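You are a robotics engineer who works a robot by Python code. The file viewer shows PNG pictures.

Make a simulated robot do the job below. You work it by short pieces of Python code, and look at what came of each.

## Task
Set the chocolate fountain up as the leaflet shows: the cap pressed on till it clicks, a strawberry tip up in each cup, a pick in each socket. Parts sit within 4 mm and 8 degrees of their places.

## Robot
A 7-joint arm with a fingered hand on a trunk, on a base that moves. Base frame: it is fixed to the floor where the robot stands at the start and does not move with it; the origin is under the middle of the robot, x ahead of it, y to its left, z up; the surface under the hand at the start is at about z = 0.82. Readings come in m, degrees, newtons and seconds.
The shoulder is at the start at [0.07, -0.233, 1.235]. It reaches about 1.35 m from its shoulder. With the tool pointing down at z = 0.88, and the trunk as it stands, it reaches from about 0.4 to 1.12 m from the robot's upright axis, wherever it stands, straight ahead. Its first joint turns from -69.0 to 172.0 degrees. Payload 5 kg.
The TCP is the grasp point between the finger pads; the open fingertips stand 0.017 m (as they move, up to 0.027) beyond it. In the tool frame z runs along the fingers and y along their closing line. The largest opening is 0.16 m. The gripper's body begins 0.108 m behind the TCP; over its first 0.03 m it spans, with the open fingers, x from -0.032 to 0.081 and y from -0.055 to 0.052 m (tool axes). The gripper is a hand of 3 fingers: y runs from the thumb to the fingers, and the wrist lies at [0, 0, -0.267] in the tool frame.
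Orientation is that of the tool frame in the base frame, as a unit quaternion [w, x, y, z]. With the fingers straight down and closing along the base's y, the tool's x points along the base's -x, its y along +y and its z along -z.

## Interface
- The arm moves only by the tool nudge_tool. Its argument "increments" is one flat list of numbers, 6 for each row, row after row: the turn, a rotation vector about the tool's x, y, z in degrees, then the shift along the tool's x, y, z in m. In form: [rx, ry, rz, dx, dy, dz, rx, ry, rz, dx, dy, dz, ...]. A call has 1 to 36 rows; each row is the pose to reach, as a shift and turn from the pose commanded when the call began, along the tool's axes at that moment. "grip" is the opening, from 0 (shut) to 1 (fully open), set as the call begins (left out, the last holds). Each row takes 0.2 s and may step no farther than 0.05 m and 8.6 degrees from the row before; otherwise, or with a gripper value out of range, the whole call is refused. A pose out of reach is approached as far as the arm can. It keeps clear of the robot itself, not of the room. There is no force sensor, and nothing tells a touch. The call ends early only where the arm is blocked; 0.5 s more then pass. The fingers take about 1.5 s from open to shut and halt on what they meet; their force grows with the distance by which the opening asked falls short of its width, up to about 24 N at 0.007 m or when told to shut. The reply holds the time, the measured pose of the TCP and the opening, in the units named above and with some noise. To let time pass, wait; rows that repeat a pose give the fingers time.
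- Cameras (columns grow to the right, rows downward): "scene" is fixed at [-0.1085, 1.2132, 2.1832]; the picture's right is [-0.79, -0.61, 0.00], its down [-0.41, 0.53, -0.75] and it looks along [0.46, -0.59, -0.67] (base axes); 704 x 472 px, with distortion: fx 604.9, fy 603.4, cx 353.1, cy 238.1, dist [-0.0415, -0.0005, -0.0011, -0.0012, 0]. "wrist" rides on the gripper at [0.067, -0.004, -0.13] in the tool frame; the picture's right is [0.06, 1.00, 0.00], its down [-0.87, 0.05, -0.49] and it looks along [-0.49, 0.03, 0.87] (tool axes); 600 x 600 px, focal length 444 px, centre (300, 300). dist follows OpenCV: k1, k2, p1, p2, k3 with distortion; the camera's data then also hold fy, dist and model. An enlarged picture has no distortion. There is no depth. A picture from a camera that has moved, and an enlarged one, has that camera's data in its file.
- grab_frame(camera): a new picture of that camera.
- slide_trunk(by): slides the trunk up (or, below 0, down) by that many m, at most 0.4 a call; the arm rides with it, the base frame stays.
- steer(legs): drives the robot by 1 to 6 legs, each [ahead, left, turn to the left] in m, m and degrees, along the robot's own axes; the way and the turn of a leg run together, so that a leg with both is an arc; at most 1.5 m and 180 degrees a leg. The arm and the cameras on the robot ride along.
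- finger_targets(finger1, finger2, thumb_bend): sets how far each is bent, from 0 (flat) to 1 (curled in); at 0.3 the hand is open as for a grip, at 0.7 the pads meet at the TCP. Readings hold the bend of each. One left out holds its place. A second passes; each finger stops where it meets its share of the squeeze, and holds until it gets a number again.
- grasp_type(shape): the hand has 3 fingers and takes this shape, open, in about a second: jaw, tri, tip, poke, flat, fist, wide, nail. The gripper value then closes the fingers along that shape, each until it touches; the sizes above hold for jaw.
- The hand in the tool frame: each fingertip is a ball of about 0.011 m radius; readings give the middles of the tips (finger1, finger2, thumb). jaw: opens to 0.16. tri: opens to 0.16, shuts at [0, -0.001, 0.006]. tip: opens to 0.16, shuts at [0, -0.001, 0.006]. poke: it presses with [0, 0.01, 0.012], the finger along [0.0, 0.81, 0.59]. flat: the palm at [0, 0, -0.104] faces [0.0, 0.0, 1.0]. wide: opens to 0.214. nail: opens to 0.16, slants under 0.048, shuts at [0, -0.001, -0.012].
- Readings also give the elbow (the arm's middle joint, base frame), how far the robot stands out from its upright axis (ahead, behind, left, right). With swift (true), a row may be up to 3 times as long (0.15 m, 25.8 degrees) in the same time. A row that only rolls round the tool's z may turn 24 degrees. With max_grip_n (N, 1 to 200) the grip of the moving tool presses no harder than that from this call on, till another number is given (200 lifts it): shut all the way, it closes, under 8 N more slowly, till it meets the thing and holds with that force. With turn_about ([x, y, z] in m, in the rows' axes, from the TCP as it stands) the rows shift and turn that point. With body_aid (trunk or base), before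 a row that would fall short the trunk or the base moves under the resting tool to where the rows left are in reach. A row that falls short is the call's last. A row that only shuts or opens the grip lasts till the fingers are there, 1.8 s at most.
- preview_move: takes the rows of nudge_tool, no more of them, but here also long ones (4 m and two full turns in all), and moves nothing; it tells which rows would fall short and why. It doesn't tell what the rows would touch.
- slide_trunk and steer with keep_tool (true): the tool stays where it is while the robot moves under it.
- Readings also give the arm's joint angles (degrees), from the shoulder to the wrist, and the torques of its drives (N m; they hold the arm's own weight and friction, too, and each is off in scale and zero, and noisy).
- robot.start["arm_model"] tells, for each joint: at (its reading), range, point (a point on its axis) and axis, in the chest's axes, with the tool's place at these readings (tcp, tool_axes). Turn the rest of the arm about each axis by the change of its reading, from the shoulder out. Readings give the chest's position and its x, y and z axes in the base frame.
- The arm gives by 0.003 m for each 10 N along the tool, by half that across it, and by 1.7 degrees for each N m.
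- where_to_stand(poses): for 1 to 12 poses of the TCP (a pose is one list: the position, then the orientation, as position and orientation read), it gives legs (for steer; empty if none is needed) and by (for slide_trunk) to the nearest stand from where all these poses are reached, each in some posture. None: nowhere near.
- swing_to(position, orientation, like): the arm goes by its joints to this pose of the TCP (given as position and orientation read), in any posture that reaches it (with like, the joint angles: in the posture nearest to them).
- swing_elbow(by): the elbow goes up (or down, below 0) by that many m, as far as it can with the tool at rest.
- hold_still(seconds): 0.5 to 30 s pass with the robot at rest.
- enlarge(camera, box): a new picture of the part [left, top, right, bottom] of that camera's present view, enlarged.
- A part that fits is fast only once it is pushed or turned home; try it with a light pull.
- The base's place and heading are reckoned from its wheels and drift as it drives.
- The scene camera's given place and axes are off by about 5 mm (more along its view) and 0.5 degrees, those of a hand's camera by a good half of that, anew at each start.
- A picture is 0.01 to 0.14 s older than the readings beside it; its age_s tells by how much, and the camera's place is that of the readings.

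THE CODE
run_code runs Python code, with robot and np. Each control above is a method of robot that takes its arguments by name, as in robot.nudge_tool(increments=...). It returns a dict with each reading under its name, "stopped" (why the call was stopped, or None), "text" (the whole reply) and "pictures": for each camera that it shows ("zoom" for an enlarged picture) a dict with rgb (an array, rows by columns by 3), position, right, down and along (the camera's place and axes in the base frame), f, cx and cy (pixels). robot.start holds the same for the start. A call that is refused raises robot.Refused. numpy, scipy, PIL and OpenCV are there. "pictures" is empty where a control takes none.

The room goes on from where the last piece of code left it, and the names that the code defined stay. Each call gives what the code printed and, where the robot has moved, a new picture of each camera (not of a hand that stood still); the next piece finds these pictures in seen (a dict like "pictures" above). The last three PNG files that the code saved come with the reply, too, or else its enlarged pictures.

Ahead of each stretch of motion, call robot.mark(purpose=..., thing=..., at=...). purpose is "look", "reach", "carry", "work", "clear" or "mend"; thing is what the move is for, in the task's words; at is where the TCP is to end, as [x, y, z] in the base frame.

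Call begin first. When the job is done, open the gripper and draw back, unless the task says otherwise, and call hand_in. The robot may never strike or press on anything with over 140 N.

Request:
begin()

```text
The code runs in /workdir/runs/start0.
time: 0.0
position: [0.5697, -0.5634, 1.1495]
orientation: [-0.001, 0.0, 1.0, 0.001]
width: 0.1598
shape: jaw
bend: [0.3, 0.3, 0.3]
fingertips: [[0.0147, 0.0904, 0.007], [-0.0145, 0.09, 0.0063], [0.0008, -0.0917, 0.0055]]
joint angles: [-6.4, 129.2, 8.8, 115.2, -71.6, 34.6, 36.4]
joint torques: [15.25, 38.67, 18.34, -8.57, 0.39, -0.24, 0.18]
elbow: [0.1483, -0.6665, 1.5879]
trunk travel left (down, up): [-0.625, 0.315]
robot x, y, heading: [0.0017, -0.0041, -0.2]
stands out: [0.632, 0.28, 0.28, 0.774]
chest position: [0.0027, -0.0057, 1.2349]
chest axes: [[1.0, 0.0, -0.0025], [0.0, 1.0, 0.0054], [0.0025, -0.0054, 1.0]]
at 0 s; pictures: scene, wrist
```

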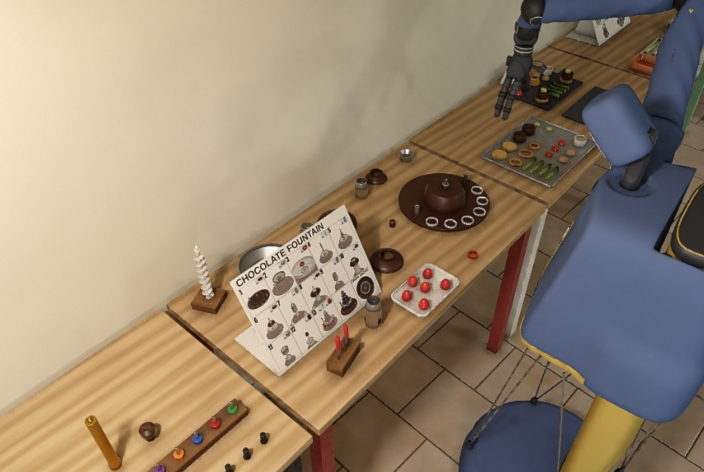

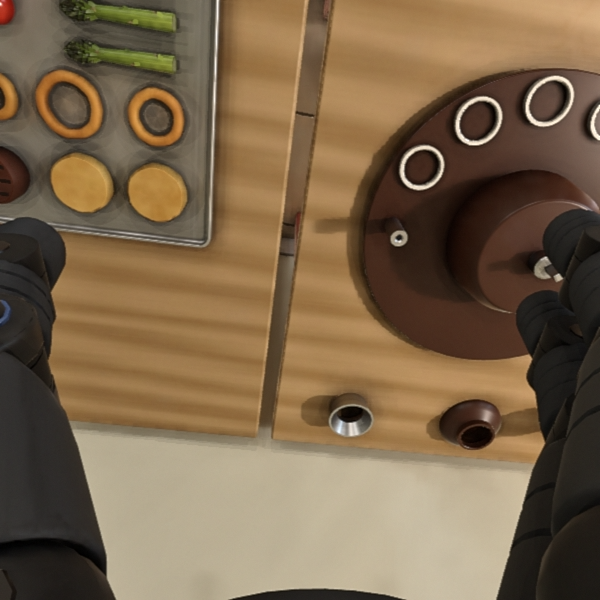

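```python
from PIL import Image
import os
print(robot.start.keys())
print({k:v for k,v in robot.start.items() if k not in ('pictures','text')})
for k,p in robot.start['pictures'].items():
    print(k,{a:b for a,b in p.items() if a!='rgb'})
r=robot.enlarge(camera='scene',box=[225,195,395,385])
z=r['pictures']['zoom']; print(z['rgb'].shape,{a:b for a,b in z.items() if a!='rgb'})
print(r['text'])
Image.fromarray(z['rgb']).save('leaf.png')
```

```text
dict_keys(['stopped', 'text', 'time', 'position', 'orientation', 'width', 'shape', 'bend', 'fingertips', 'joint angles', 'joint torques', 'elbow', 'trunk travel left (down, up)', 'robot x, y, heading', 'stands out', 'chest position', 'chest axes', 'pictures', 'arm_model'])
{'stopped': None, 'time': 0.0, 'position': [0.5697, -0.5634, 1.1495], 'orientation': [-0.001, 0.0, 1.0, 0.001], 'width': 0.1598, 'shape': 'jaw', 'bend': [0.3, 0.3, 0.3], 'fingertips': [[0.0147, 0.0904, 0.007], [-0.0145, 0.09, 0.0063], [0.0008, -0.0917, 0.0055]], 'joint angles': [-6.4, 129.2, 8.8, 115.2, -71.6, 34.6, 36.4], 'joint torques': [15.25, 38.67, 18.34, -8.57, 0.39, -0.24, 0.18], 'elbow': [0.1483, -0.6665, 1.5879], 'trunk travel left (down, up)': [-0.625, 0.315], 'robot x, y, heading': [0.0017, -0.0041, -0.2], 'stands out': [0.632, 0.28, 0.28, 0.774], 'chest position': [0.0027, -0.0057, 1.2349], 'chest axes': [[1.0, 0.0, -0.0025], [0.0, 1.0, 0.0054], [0.0025, -0.0054, 1.0]], 'arm_model': {'at': [-6.42, 129.22, 8.79, 115.19, -71.56, 34.61, 36.41], 'range': [[-66.0, 170.0], [-23.0, 147.0], [-147.0, 147.0], [2.0, 144.0], [-84.0, 84.0], [-115.0, 115.0], [-172.0, 172.0]], 'point': [[0.0669, -0.1386, 0.0015], [0.0669, -0.2265, 0.0019], [0.0786, -0.3565, 0.1085], [0.1433, -0.6561, 0.3576], [0.5311, -0.5045, 0.2686], [0.5632, -0.5483, 0.1916], [0.5634, -0.5489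, 0.1366]], 'axis': [[0.0, -1.0, 0.0054], [-0.994, 0.0006, 0.1093], [0.0691, -0.7713, 0.6327], [-0.0681, 0.6291, 0.7743], [0.4861, -0.6568, 0.5764], [0.8049, 0.5934, -0.0027], [0.004, -0.0099, -0.9999]], 'slides': [False, False, False, False, False, False, False], 'tcp': [0.5643, -0.551, -0.0751], 'tool_axes': [[-1.0, 0.0001, -0.004], [0.0002, 1.0, -0.0099], [0.004, -0.0099, -0.9999]]}}
scene {'position': array([-0.1085,  1.2132,  2.1832]), 'right': array([-0.7911, -0.6117,  0.    ]), 'down': array([-0.4072,  0.5267, -0.7462]), 'along': array([ 0.4564, -0.5903, -0.6658]), 'f': 604.9, 'cx': 353.1, 'cy': 238.1, 'fy': 603.4, 'dist': array([-0.0415, -0.0005, -0.0011, -0.0012,  0.    ]), 'model': 'radial', 'age_s': 0.047}
wrist {'position': array([ 0.5041, -0.5684,  1.279 ]), 'right': array([-6.040e-02,  9.982e-01,  5.000e-04]), 'down': array([0.8697, 0.0524, 0.4908]), 'along': array([ 0.4899,  0.03  , -0.8713]), 'f': 444.4, 'cx': 300.0, 'cy': 300.0, 'age_s': 0.036}
(474, 704, 3) {'position': array([-0.1085,  1.2132,  2.1832]), 'right': array([-0.7911, -0.6117,  0.    ]), 'down': array([-0.4072,  0.5267, -0.7462]), 'along': array([ 0.4564, -0.5903, -0.6658]), 'f': 1497.6, 'cx': 459.0, 'cy': 107.0, 'age_s': 0.047}
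2.48 times; it has an f, cx and cy of its own
at 0 s; pictures: leaf.png
```

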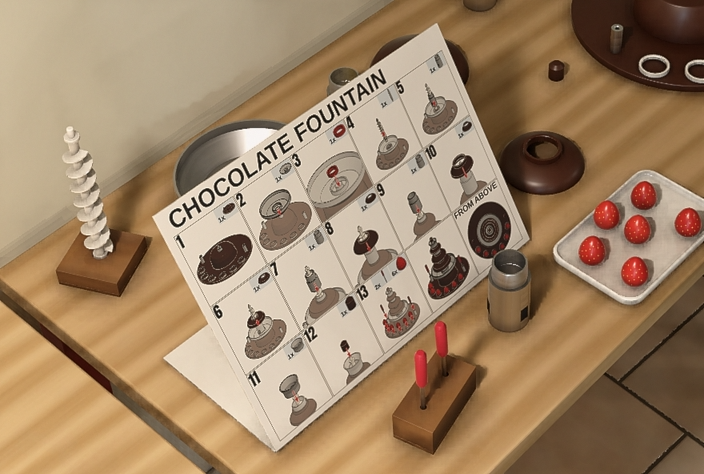

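```python
import cv2
def zoom(cam,box,name,scale=1):
    r=robot.enlarge(camera=cam,box=box); z=r['pictures']['zoom']
    im=Image.fromarray(z['rgb'])
    if scale!=1: im=im.resize((int(im.width*scale),int(im.height*scale)),Image.LANCZOS)
    im.save(name); return z
z1=zoom('scene',[232,235,322,310],'a.png',2)
z2=zoom('scene',[285,200,375,275],'b.png',2)
z3=zoom('scene',[250,290,340,370],'c.png',2)
print(z1['f'],z1['rgb'].shape)
```

```text
3800.6 (474, 704, 3)
at 0 s; pictures: a.png, b.png, c.png
```

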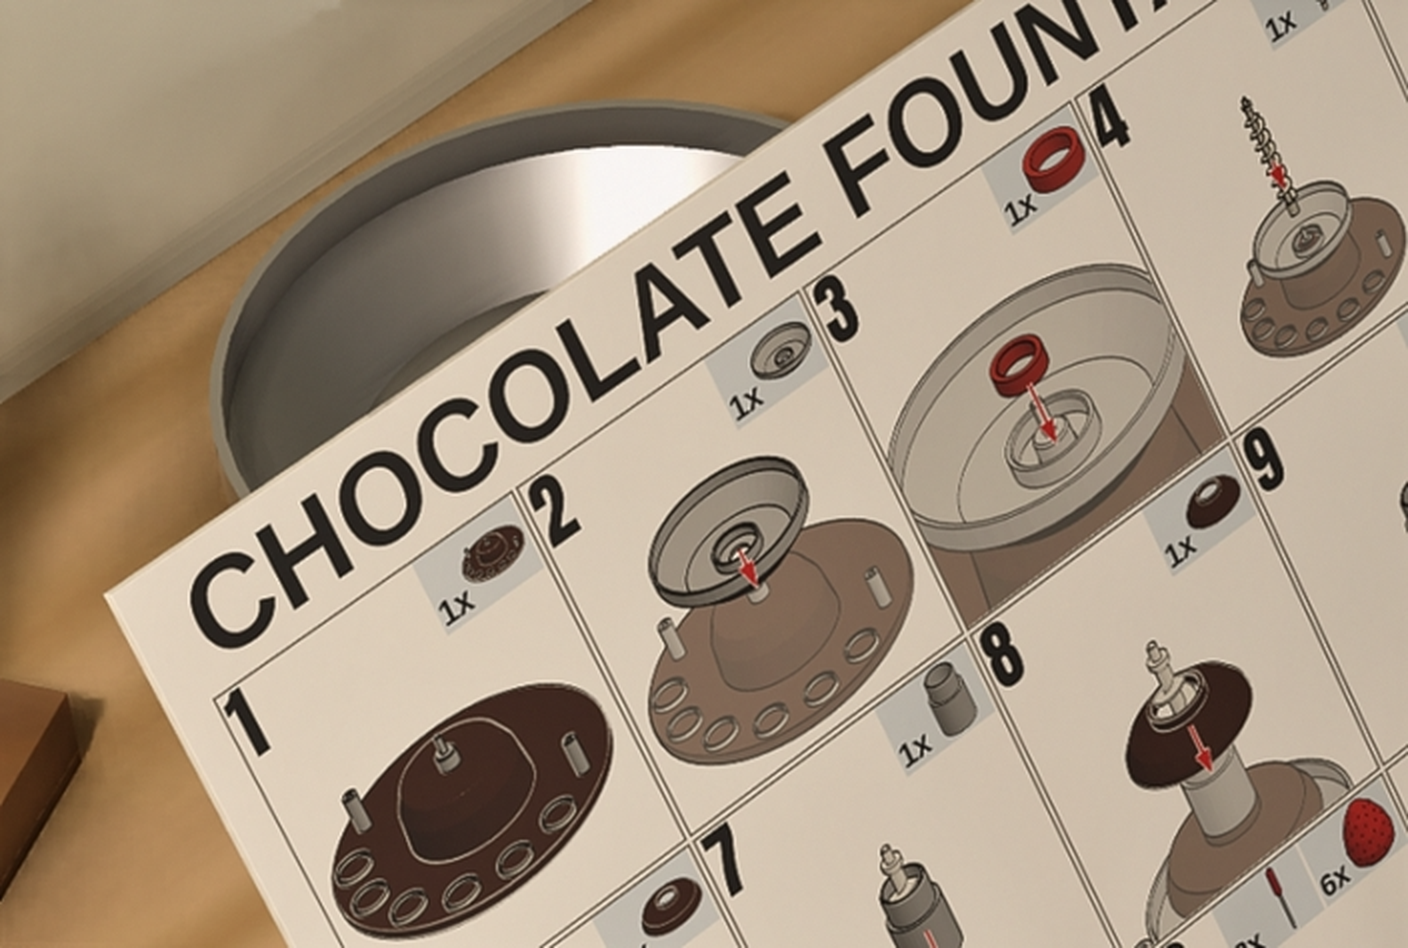

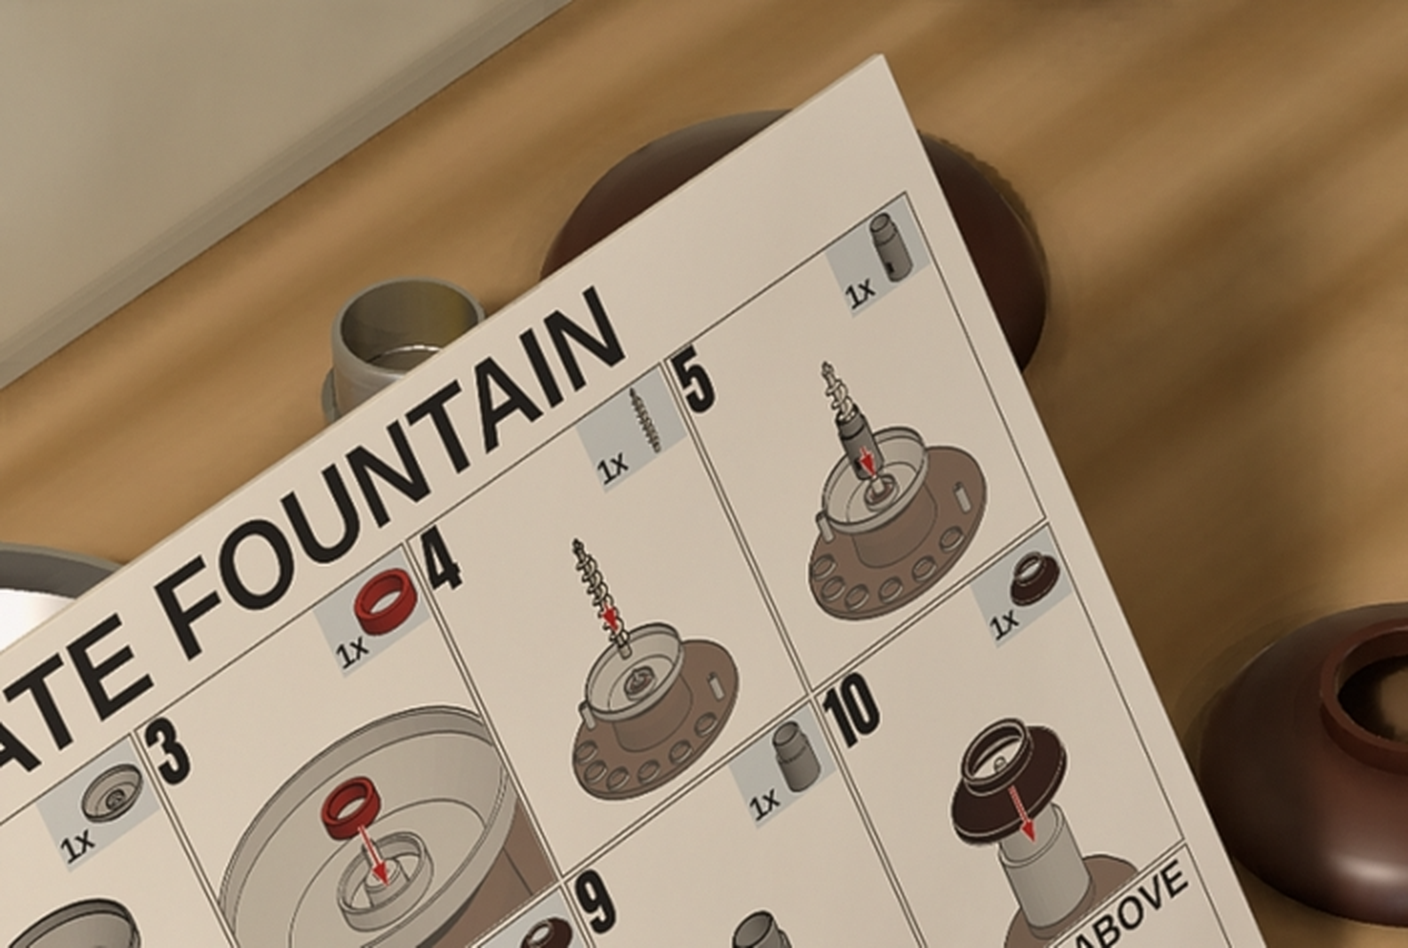

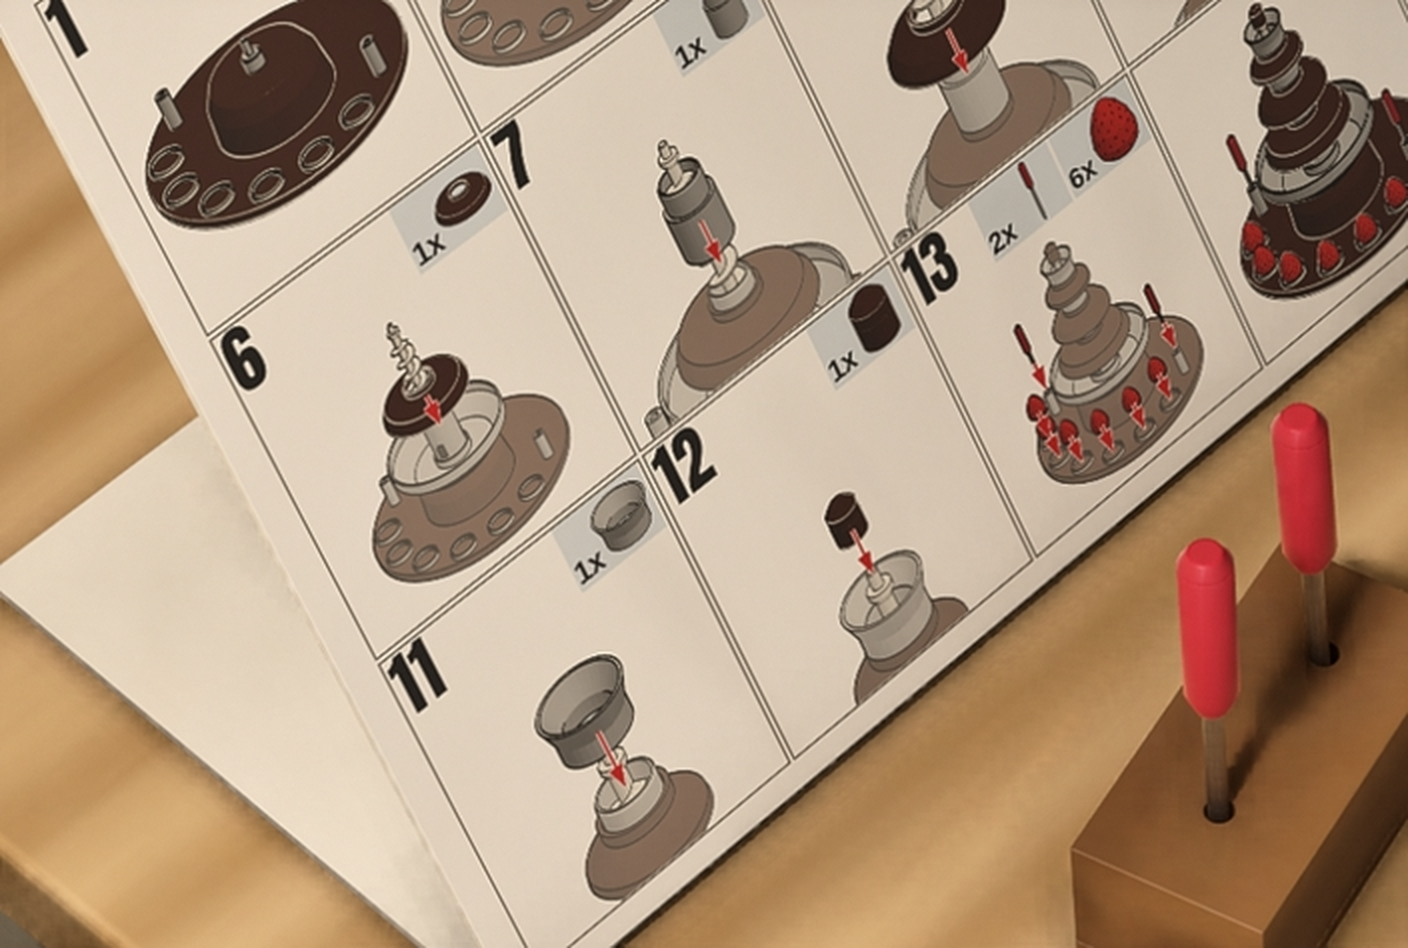

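```python
z1=zoom('scene',[300,255,390,335],'a.png',2)
z2=zoom('scene',[345,135,505,245],'b.png',2)
z3=zoom('scene',[355,230,505,335],'c.png',2)
```

```text
at 0 s; pictures: a.png, b.png, c.png
```

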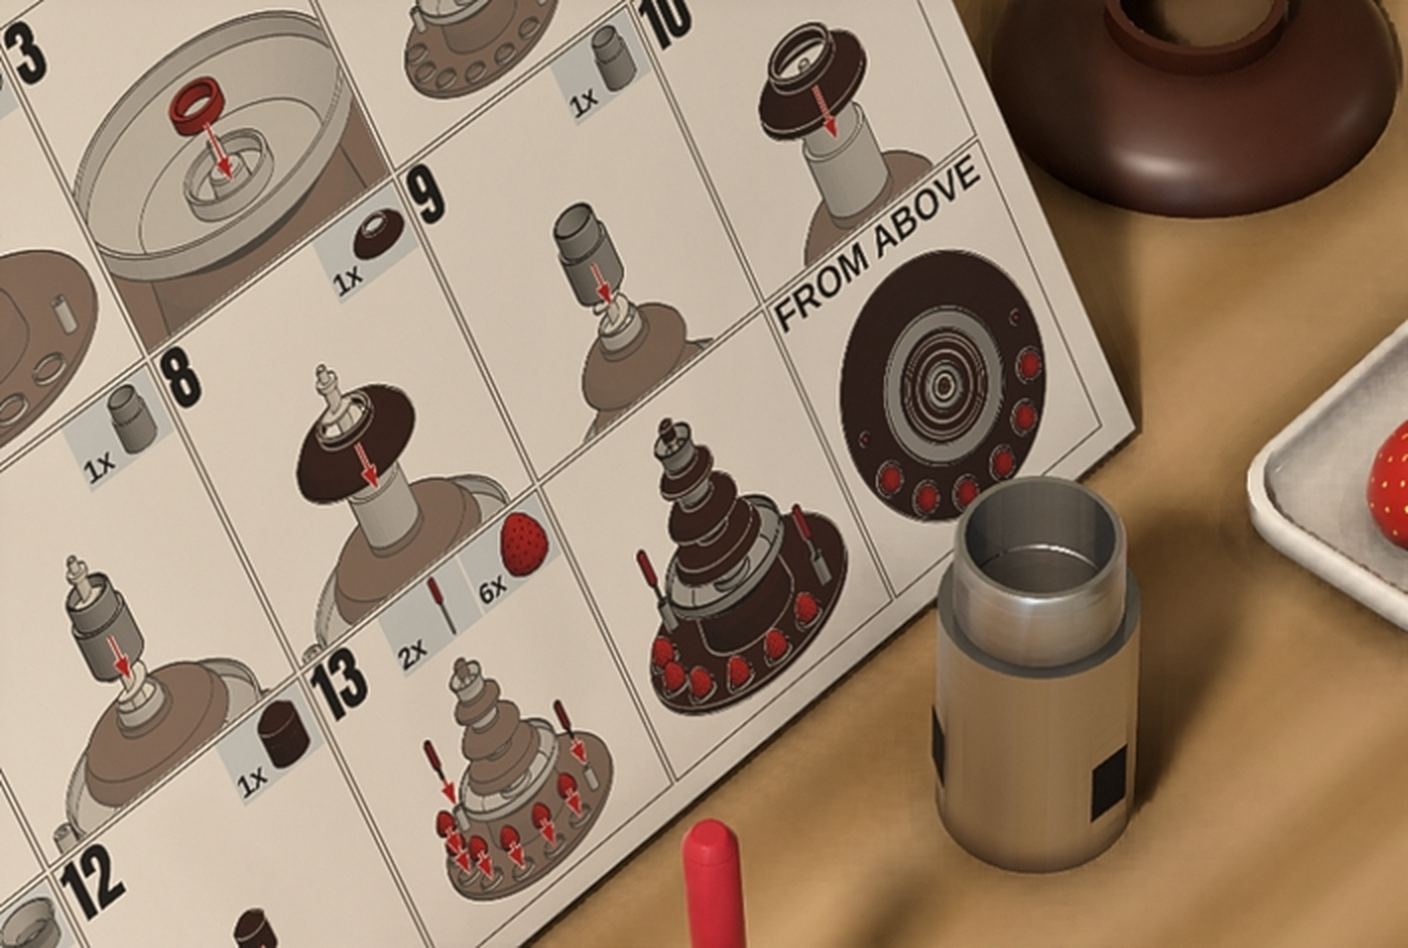

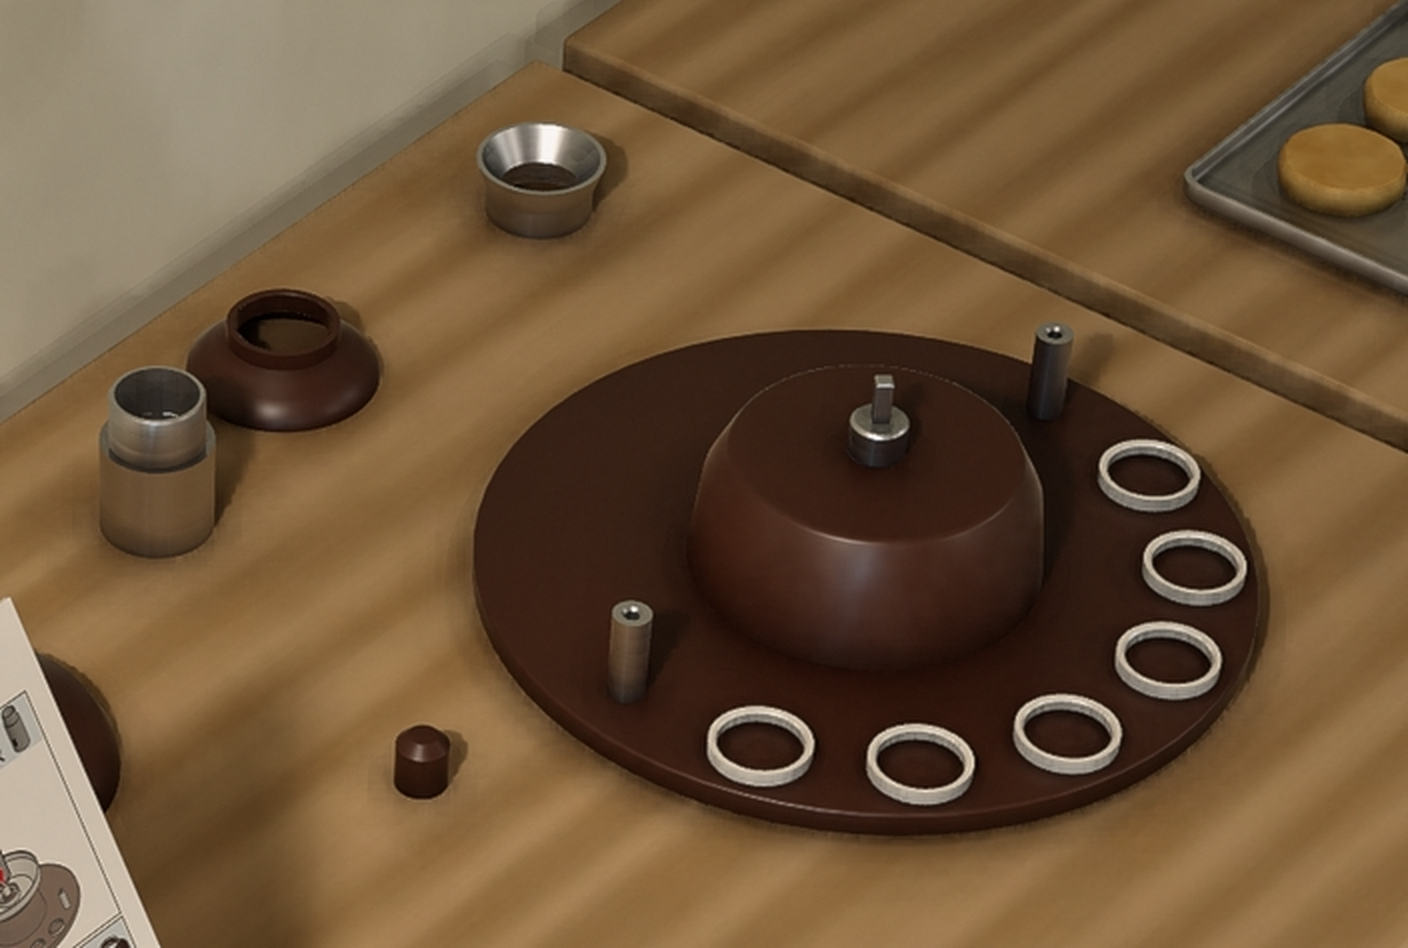

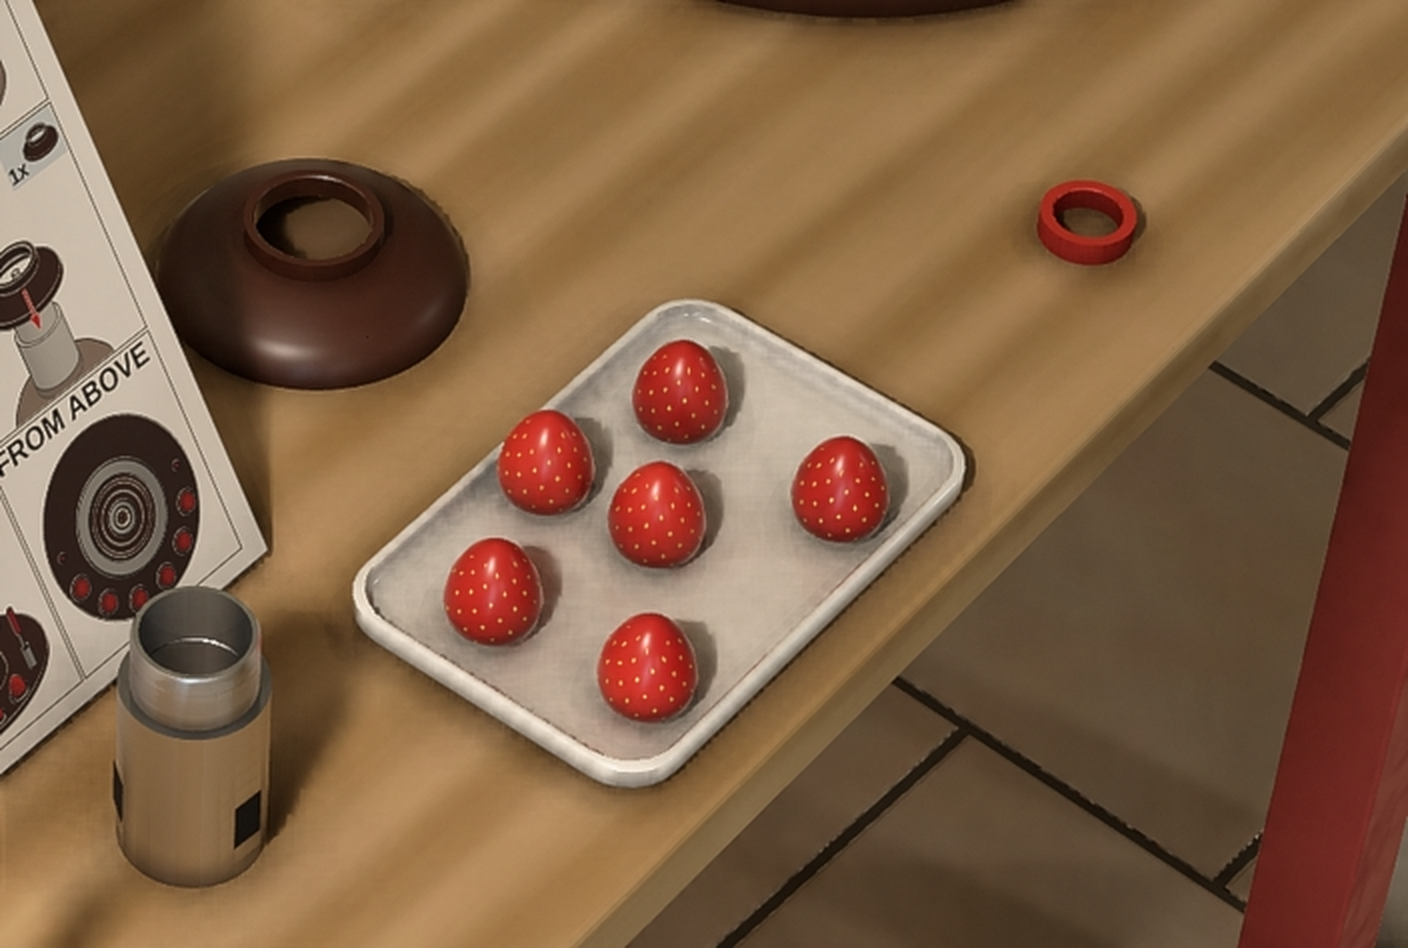

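```python
from scipy.spatial.transform import Rotation as Rot
from scipy.optimize import least_squares
np.set_printoptions(precision=4,suppress=True,linewidth=160)
def cam_R(p): return np.array([p['right'],p['down'],p['along']],float)
def ray(p,u,v):
    fy=p.get('fy',p['f'])
    if 'dist' in p and p['dist'] is not None:
        K=np.array([[p['f'],0,p['cx']],[0,fy,p['cy']],[0,0,1.]])
        x,y=cv2.undistortPoints(np.array([[[u,v]]],float),K,np.array(p['dist'],float))[0,0]
    else: x,y=(u-p['cx'])/p['f'],(v-p['cy'])/fy
    d=cam_R(p).T@np.array([x,y,1.]); return np.array(p['position'],float),d/np.linalg.norm(d)
def onz(p,u,v,z):
    o,d=ray(p,u,v); return o+d*(z-o[2])/d[2]
def proj(p,P):
    P=np.atleast_2d(P); c=(P-p['position'])@cam_R(p).T
    x,y=c[:,0]/c[:,2],c[:,1]/c[:,2]
    if 'dist' in p and p['dist'] is not None:
        k1,k2,p1,p2,k3=p['dist']; r2=x*x+y*y; k=1+k1*r2+k2*r2*r2+k3*r2**3
        x,y=x*k+2*p1*x*y+p2*(r2+2*x*x),y*k+p1*(r2+2*y*y)+2*p2*x*y
    return np.stack([p['cx']+p['f']*x,p['cy']+p.get('fy',p['f'])*y],1)
def tri(*rs):
    A=np.zeros((3,3));b=np.zeros(3)
    for o,d in rs:
        M=np.eye(3)-np.outer(d,d);A+=M;b+=M@o
    P=np.linalg.solve(A,b)
    return P,[float(np.linalg.norm((np.eye(3)-np.outer(d,d))@(P-o))) for o,d in rs]
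S0=robot.start['pictures']['scene'];W0=robot.start['pictures']['wrist']
for n,(u,v) in dict(crown=(406,158),smalltier=(376,179),tubeA=(362,195),cap=(392,225),base=(446,203),midtier=(387,261),ring=(473,256),tube1=(373,321),tray=(425,291),pickblock=(343,363),auger=(210,303),basin=(265,270),leafFL=(279,376),leafFR=(382,292),leafBL=(235,338),tabFL=(317,431),tabFR=(546,207),tabBR=(408,143),tabBL=(166,306)).items():
    print(n,onz(S0,u,v,0.82))
# triangulate some with wrist
print(tri(ray(z2,1053/2,332/2),ray(W0,399,238)))
print(tri(ray(z2,1149/2,470/2),ray(W0,421,167)))
print(tri(ray(z2,1194/2,562/2),ray(W0,478,121)))
print(tri(ray(z2,1168/2,654/2),ray(W0,549,101)))
print(tri(ray(z2,542/2,159/2),ray(W0,351,421)))
print(tri(ray(z2,284/2,314/2),ray(W0,476,435)))
zz=zoom('scene',[170,230,300,320],'a.png',2)
zw=zoom('wrist',[320,60,600,340],'b.png',2)
zw2=zoom('wrist',[310,330,510,530],'c.png',2)
```

```text
crown [ 0.9529 -0.504   0.82  ]
smalltier [ 0.964  -0.3165  0.82  ]
tubeA [ 0.9461 -0.2044  0.82  ]
cap [ 0.761  -0.1321  0.82  ]
base [ 0.6766 -0.3531  0.82  ]
midtier [0.6703 0.0258 0.82  ]
ring [ 0.4603 -0.1661  0.82  ]
tube1 [0.5555 0.2588 0.82  ]
tray [0.5    0.0633 0.82  ]
pickblock [0.5312 0.4311 0.82  ]
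auger [0.9875 0.5037 0.82  ]
basin [0.9548 0.2984 0.82  ]
leafFL [0.641  0.5708 0.82  ]
leafFR [0.6027 0.1478 0.82  ]
leafBL [0.8298 0.5518 0.82  ]
tabFL [0.4528 0.6346 0.82  ]
tabFR [ 0.3779 -0.5552  0.82  ]
tabBR [ 1.0076 -0.6     0.82  ]
tabBL [1.0834 0.5939 0.82  ]
(array([ 0.66  , -0.4649,  0.8894]), [0.008217728461430773, 0.008217728461430832])
(array([ 0.5996, -0.4476,  0.8562]), [0.007021475603742278, 0.007021475603742346])
(array([ 0.5556, -0.4047,  0.8558]), [0.0059594062094958196, 0.005959406209495824])
(array([ 0.5356, -0.3463,  0.8545]), [0.005744455361990205, 0.0057444553619903325])
(array([ 0.9297, -0.4769,  0.8565]), [0.009529154004350518, 0.009529154004350329])
(array([ 0.9487, -0.3059,  0.856 ]), [0.011859414625953526, 0.011859414625953333])
at 0 s; pictures: a.png, b.png, c.png
```

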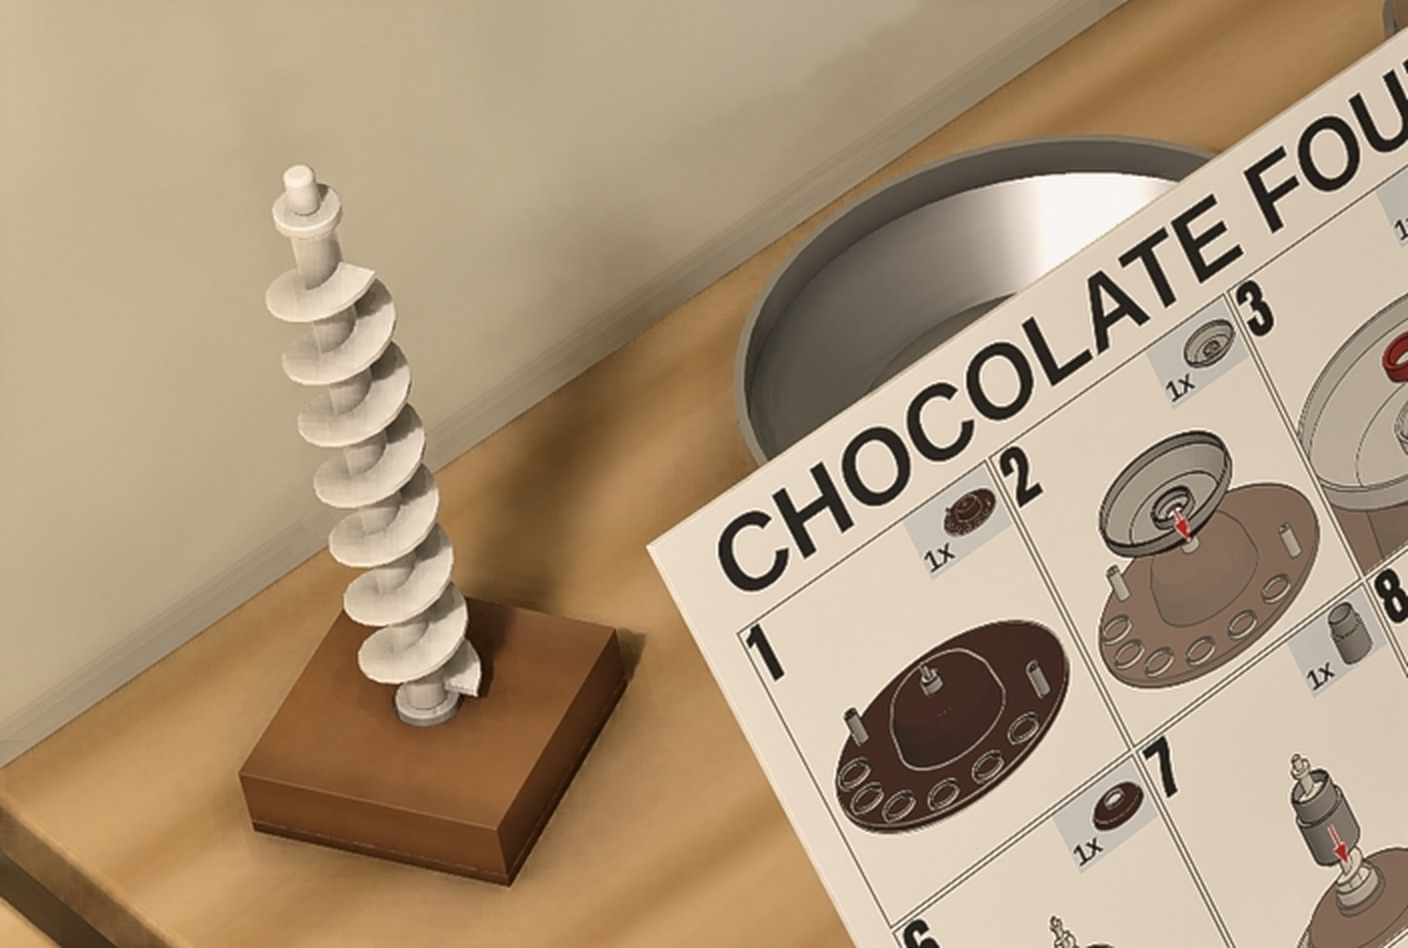

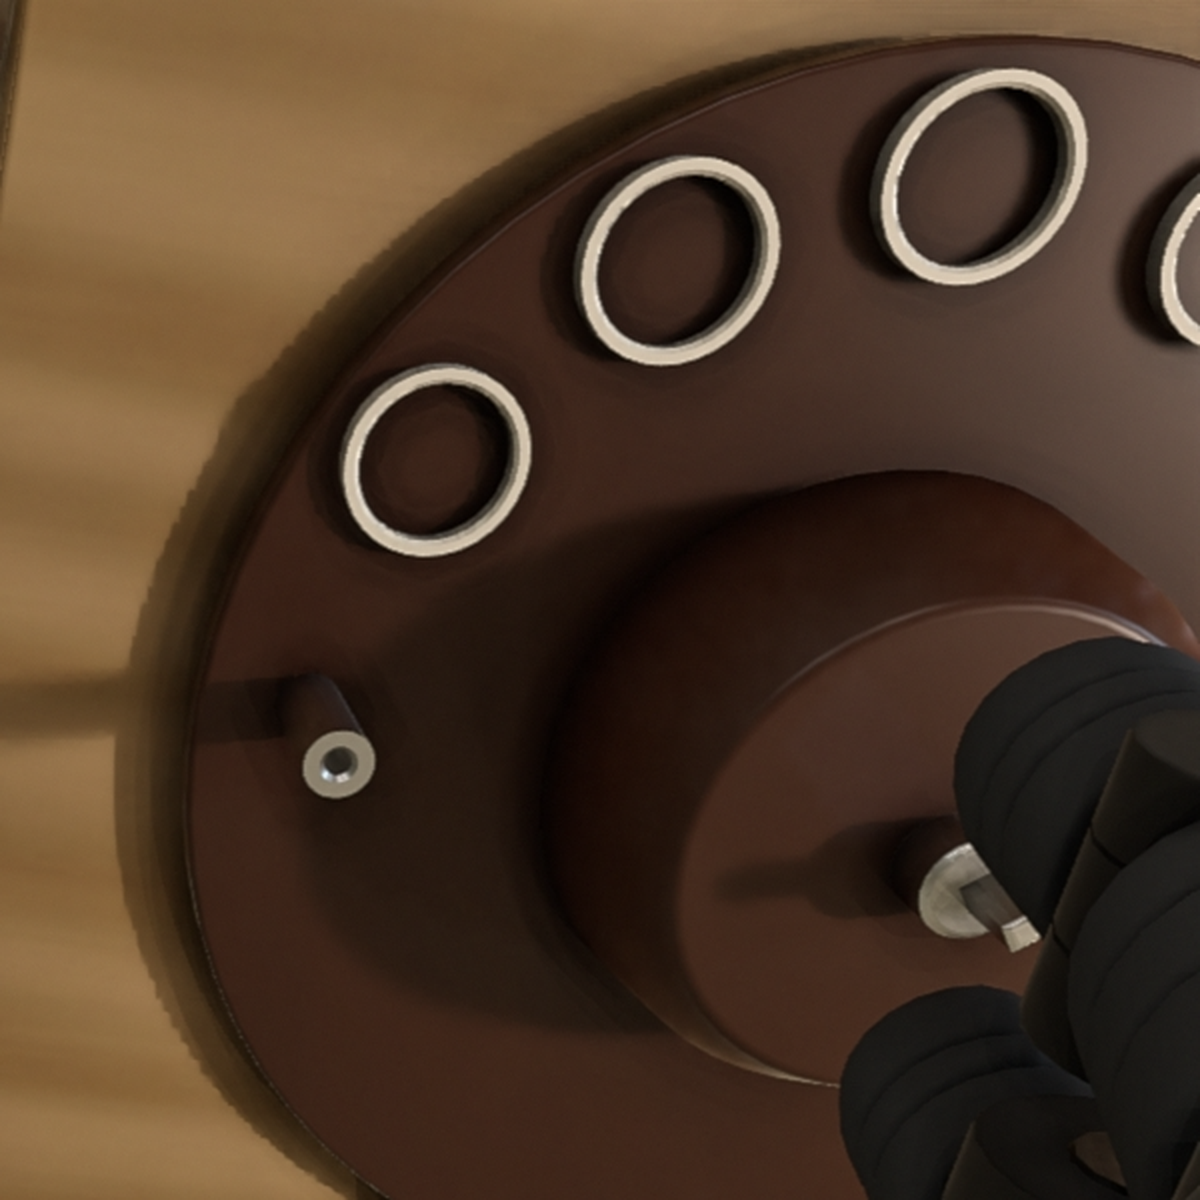

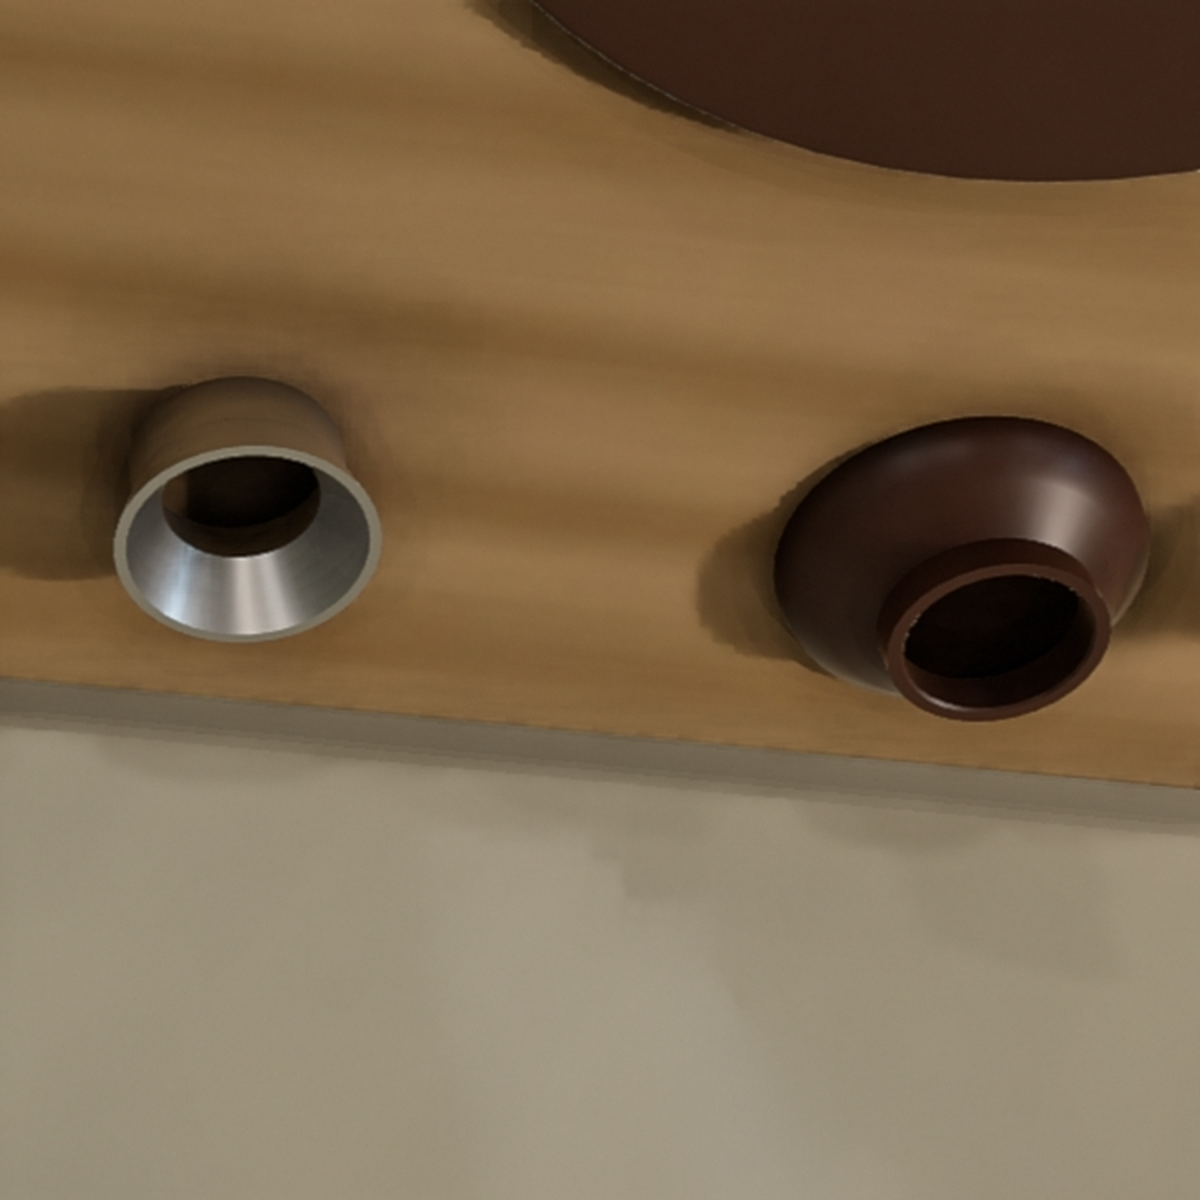

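```python
def height_at(p,u,v,xy):
    o,d=ray(p,u,v); t=np.dot(np.array(xy)-o[:2],d[:2])/np.dot(d[:2],d[:2]); return o+t*d
# auger block
A=onz(zz,510/2,885/2,0.82); print('block corner',A,height_at(zz,497/2,827/2,A[:2]))
hb=height_at(zz,497/2,827/2,A[:2])[2]
B=onz(zz,428/2,712/2,hb); print('auger foot',B)
for n,(u,v) in dict(top=(300,175),collar=(307,208),fl=(322,290)).items(): print(n,height_at(zz,u/2,v/2,B[:2]))
def size(p,P,px): return px/p['f']*np.dot(P-p['position'],p['along'])
print('flight d',size(zz,B+[0,0,.15],125/2),'collar',size(zz,B+[0,0,.2],70/2),'pin',size(zz,B+[0,0,.2],33/2),'shaft',size(zz,B+[0,0,.2],45/2))
# tube 1
T=onz(z3,194/2,835/2,0.82); print('tube1',T,size(z3,T,152/2),height_at(z3,195/2,633/2,T[:2]),height_at(z3,194/2,685/2,T[:2]),size(z3,T+[0,0,.1],132/2),size(z3,T+[0,0,.1],112/2))
T=onz(z2,157/2,520/2,0.82); print('tubeA',T,size(z2,T,114/2),height_at(z2,157/2,396/2,T[:2]),height_at(z2,157/2,440/2,T[:2]))
T=onz(z3,314/2,280/2,0.82); print('mid',T,size(z3,T,312/2),height_at(z3,314/2,216/2,T[:2]),size(z3,T+[0,0,.03],140/2))
T=onz(z3,1086/2,231/2,0.82); print('ring',T,size(z3,T,98/2),height_at(z3,1087/2,214/2,T[:2]),size(z3,T,72/2))
T=onz(z2,872/2,590/2,0.82); print('base',T,size(z2,T,795/2),[height_at(z2,u/2,v/2,T[:2]) for u,v in [(873,452),(879,422),(884,380)]],size(z2,T+[0,0,.1],58/2),size(z2,T+[0,0,.1],19/2))
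T=onz(z2,421/2,780/2,0.82); print('cap',T,size(z2,T,54/2),height_at(z2,422/2,735/2,T[:2]))
# flatten the leaflet from tiles
quad=np.array([[231.5,281.7],[345.0,204.5],[382.0,292.0],[279.5,376.0]])
Wd,Hd=2000,1400
corn=[ray(S0,*q)[1] for q in quad]
def zp(z,ds): return proj(z,np.array([z['position']+d for d in ds])).astype(np.float32)
out=np.zeros((Hd,Wd,3),np.uint8)
for bx in ([225,250,335,325],[280,195,390,270],[245,305,355,380],[290,255,400,330],[250,225,360,300]):
    z=robot.enlarge(camera='scene',box=bx)['pictures']['zoom']
    H=cv2.getPerspectiveTransform(zp(z,corn),np.float32([[0,0],[Wd,0],[Wd,Hd],[0,Hd]]))
    w=cv2.warpPerspective(z['rgb'],H,(Wd,Hd),flags=cv2.INTER_CUBIC); m=cv2.warpPerspective(np.full(z['rgb'].shape[:2],255,np.uint8),H,(Wd,Hd))
    m=cv2.erode(m,np.ones((9,9)))>250; out[m]=w[m]
Image.fromarray(out).save('leaflet.png')
```

```text
block corner [0.9384 0.5229 0.82  ] [0.9384 0.5228 0.8446]
auger foot [0.9866 0.5049 0.8446]
top [0.9869 0.5053 1.0535]
collar [0.987  0.5055 1.0416]
fl [0.9876 0.5064 1.0119]
flight d 0.03380538276344842 collar 0.018562319328228542 pin 0.008750807683307741 shaft 0.01193291956814692
tube1 [0.5501 0.264  0.82  ] 0.04961983222276093 [0.5516 0.2651 0.9173] [0.5514 0.265  0.8929] 0.041468623177938854 0.03518549845400872
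tubeA [ 0.9467 -0.2016  0.82  ] 0.04899993461598947 [ 0.9472 -0.2012  0.8858] [ 0.947  -0.2013  0.8628]
mid [0.6701 0.027  0.82  ] 0.11306300760858827 [0.6711 0.0277 0.8518] 0.05021721965607688
ring [ 0.4616 -0.1669  0.82  ] 0.03586205984045893 [ 0.4622 -0.1666  0.8284] 0.026347635801153502
base [ 0.6783 -0.348   0.82  ] 0.33617524152036327 [array([ 0.6844, -0.3449,  0.8918]), array([ 0.6836, -0.3453,  0.9073]), array([ 0.6837, -0.3453,  0.9286])] 0.023779781835101516 0.007789928532188428
cap [ 0.7584 -0.13    0.82  ] 0.02187264194567976 [ 0.7589 -0.1296  0.8438]
at 0 s; pictures: leaflet.png
```

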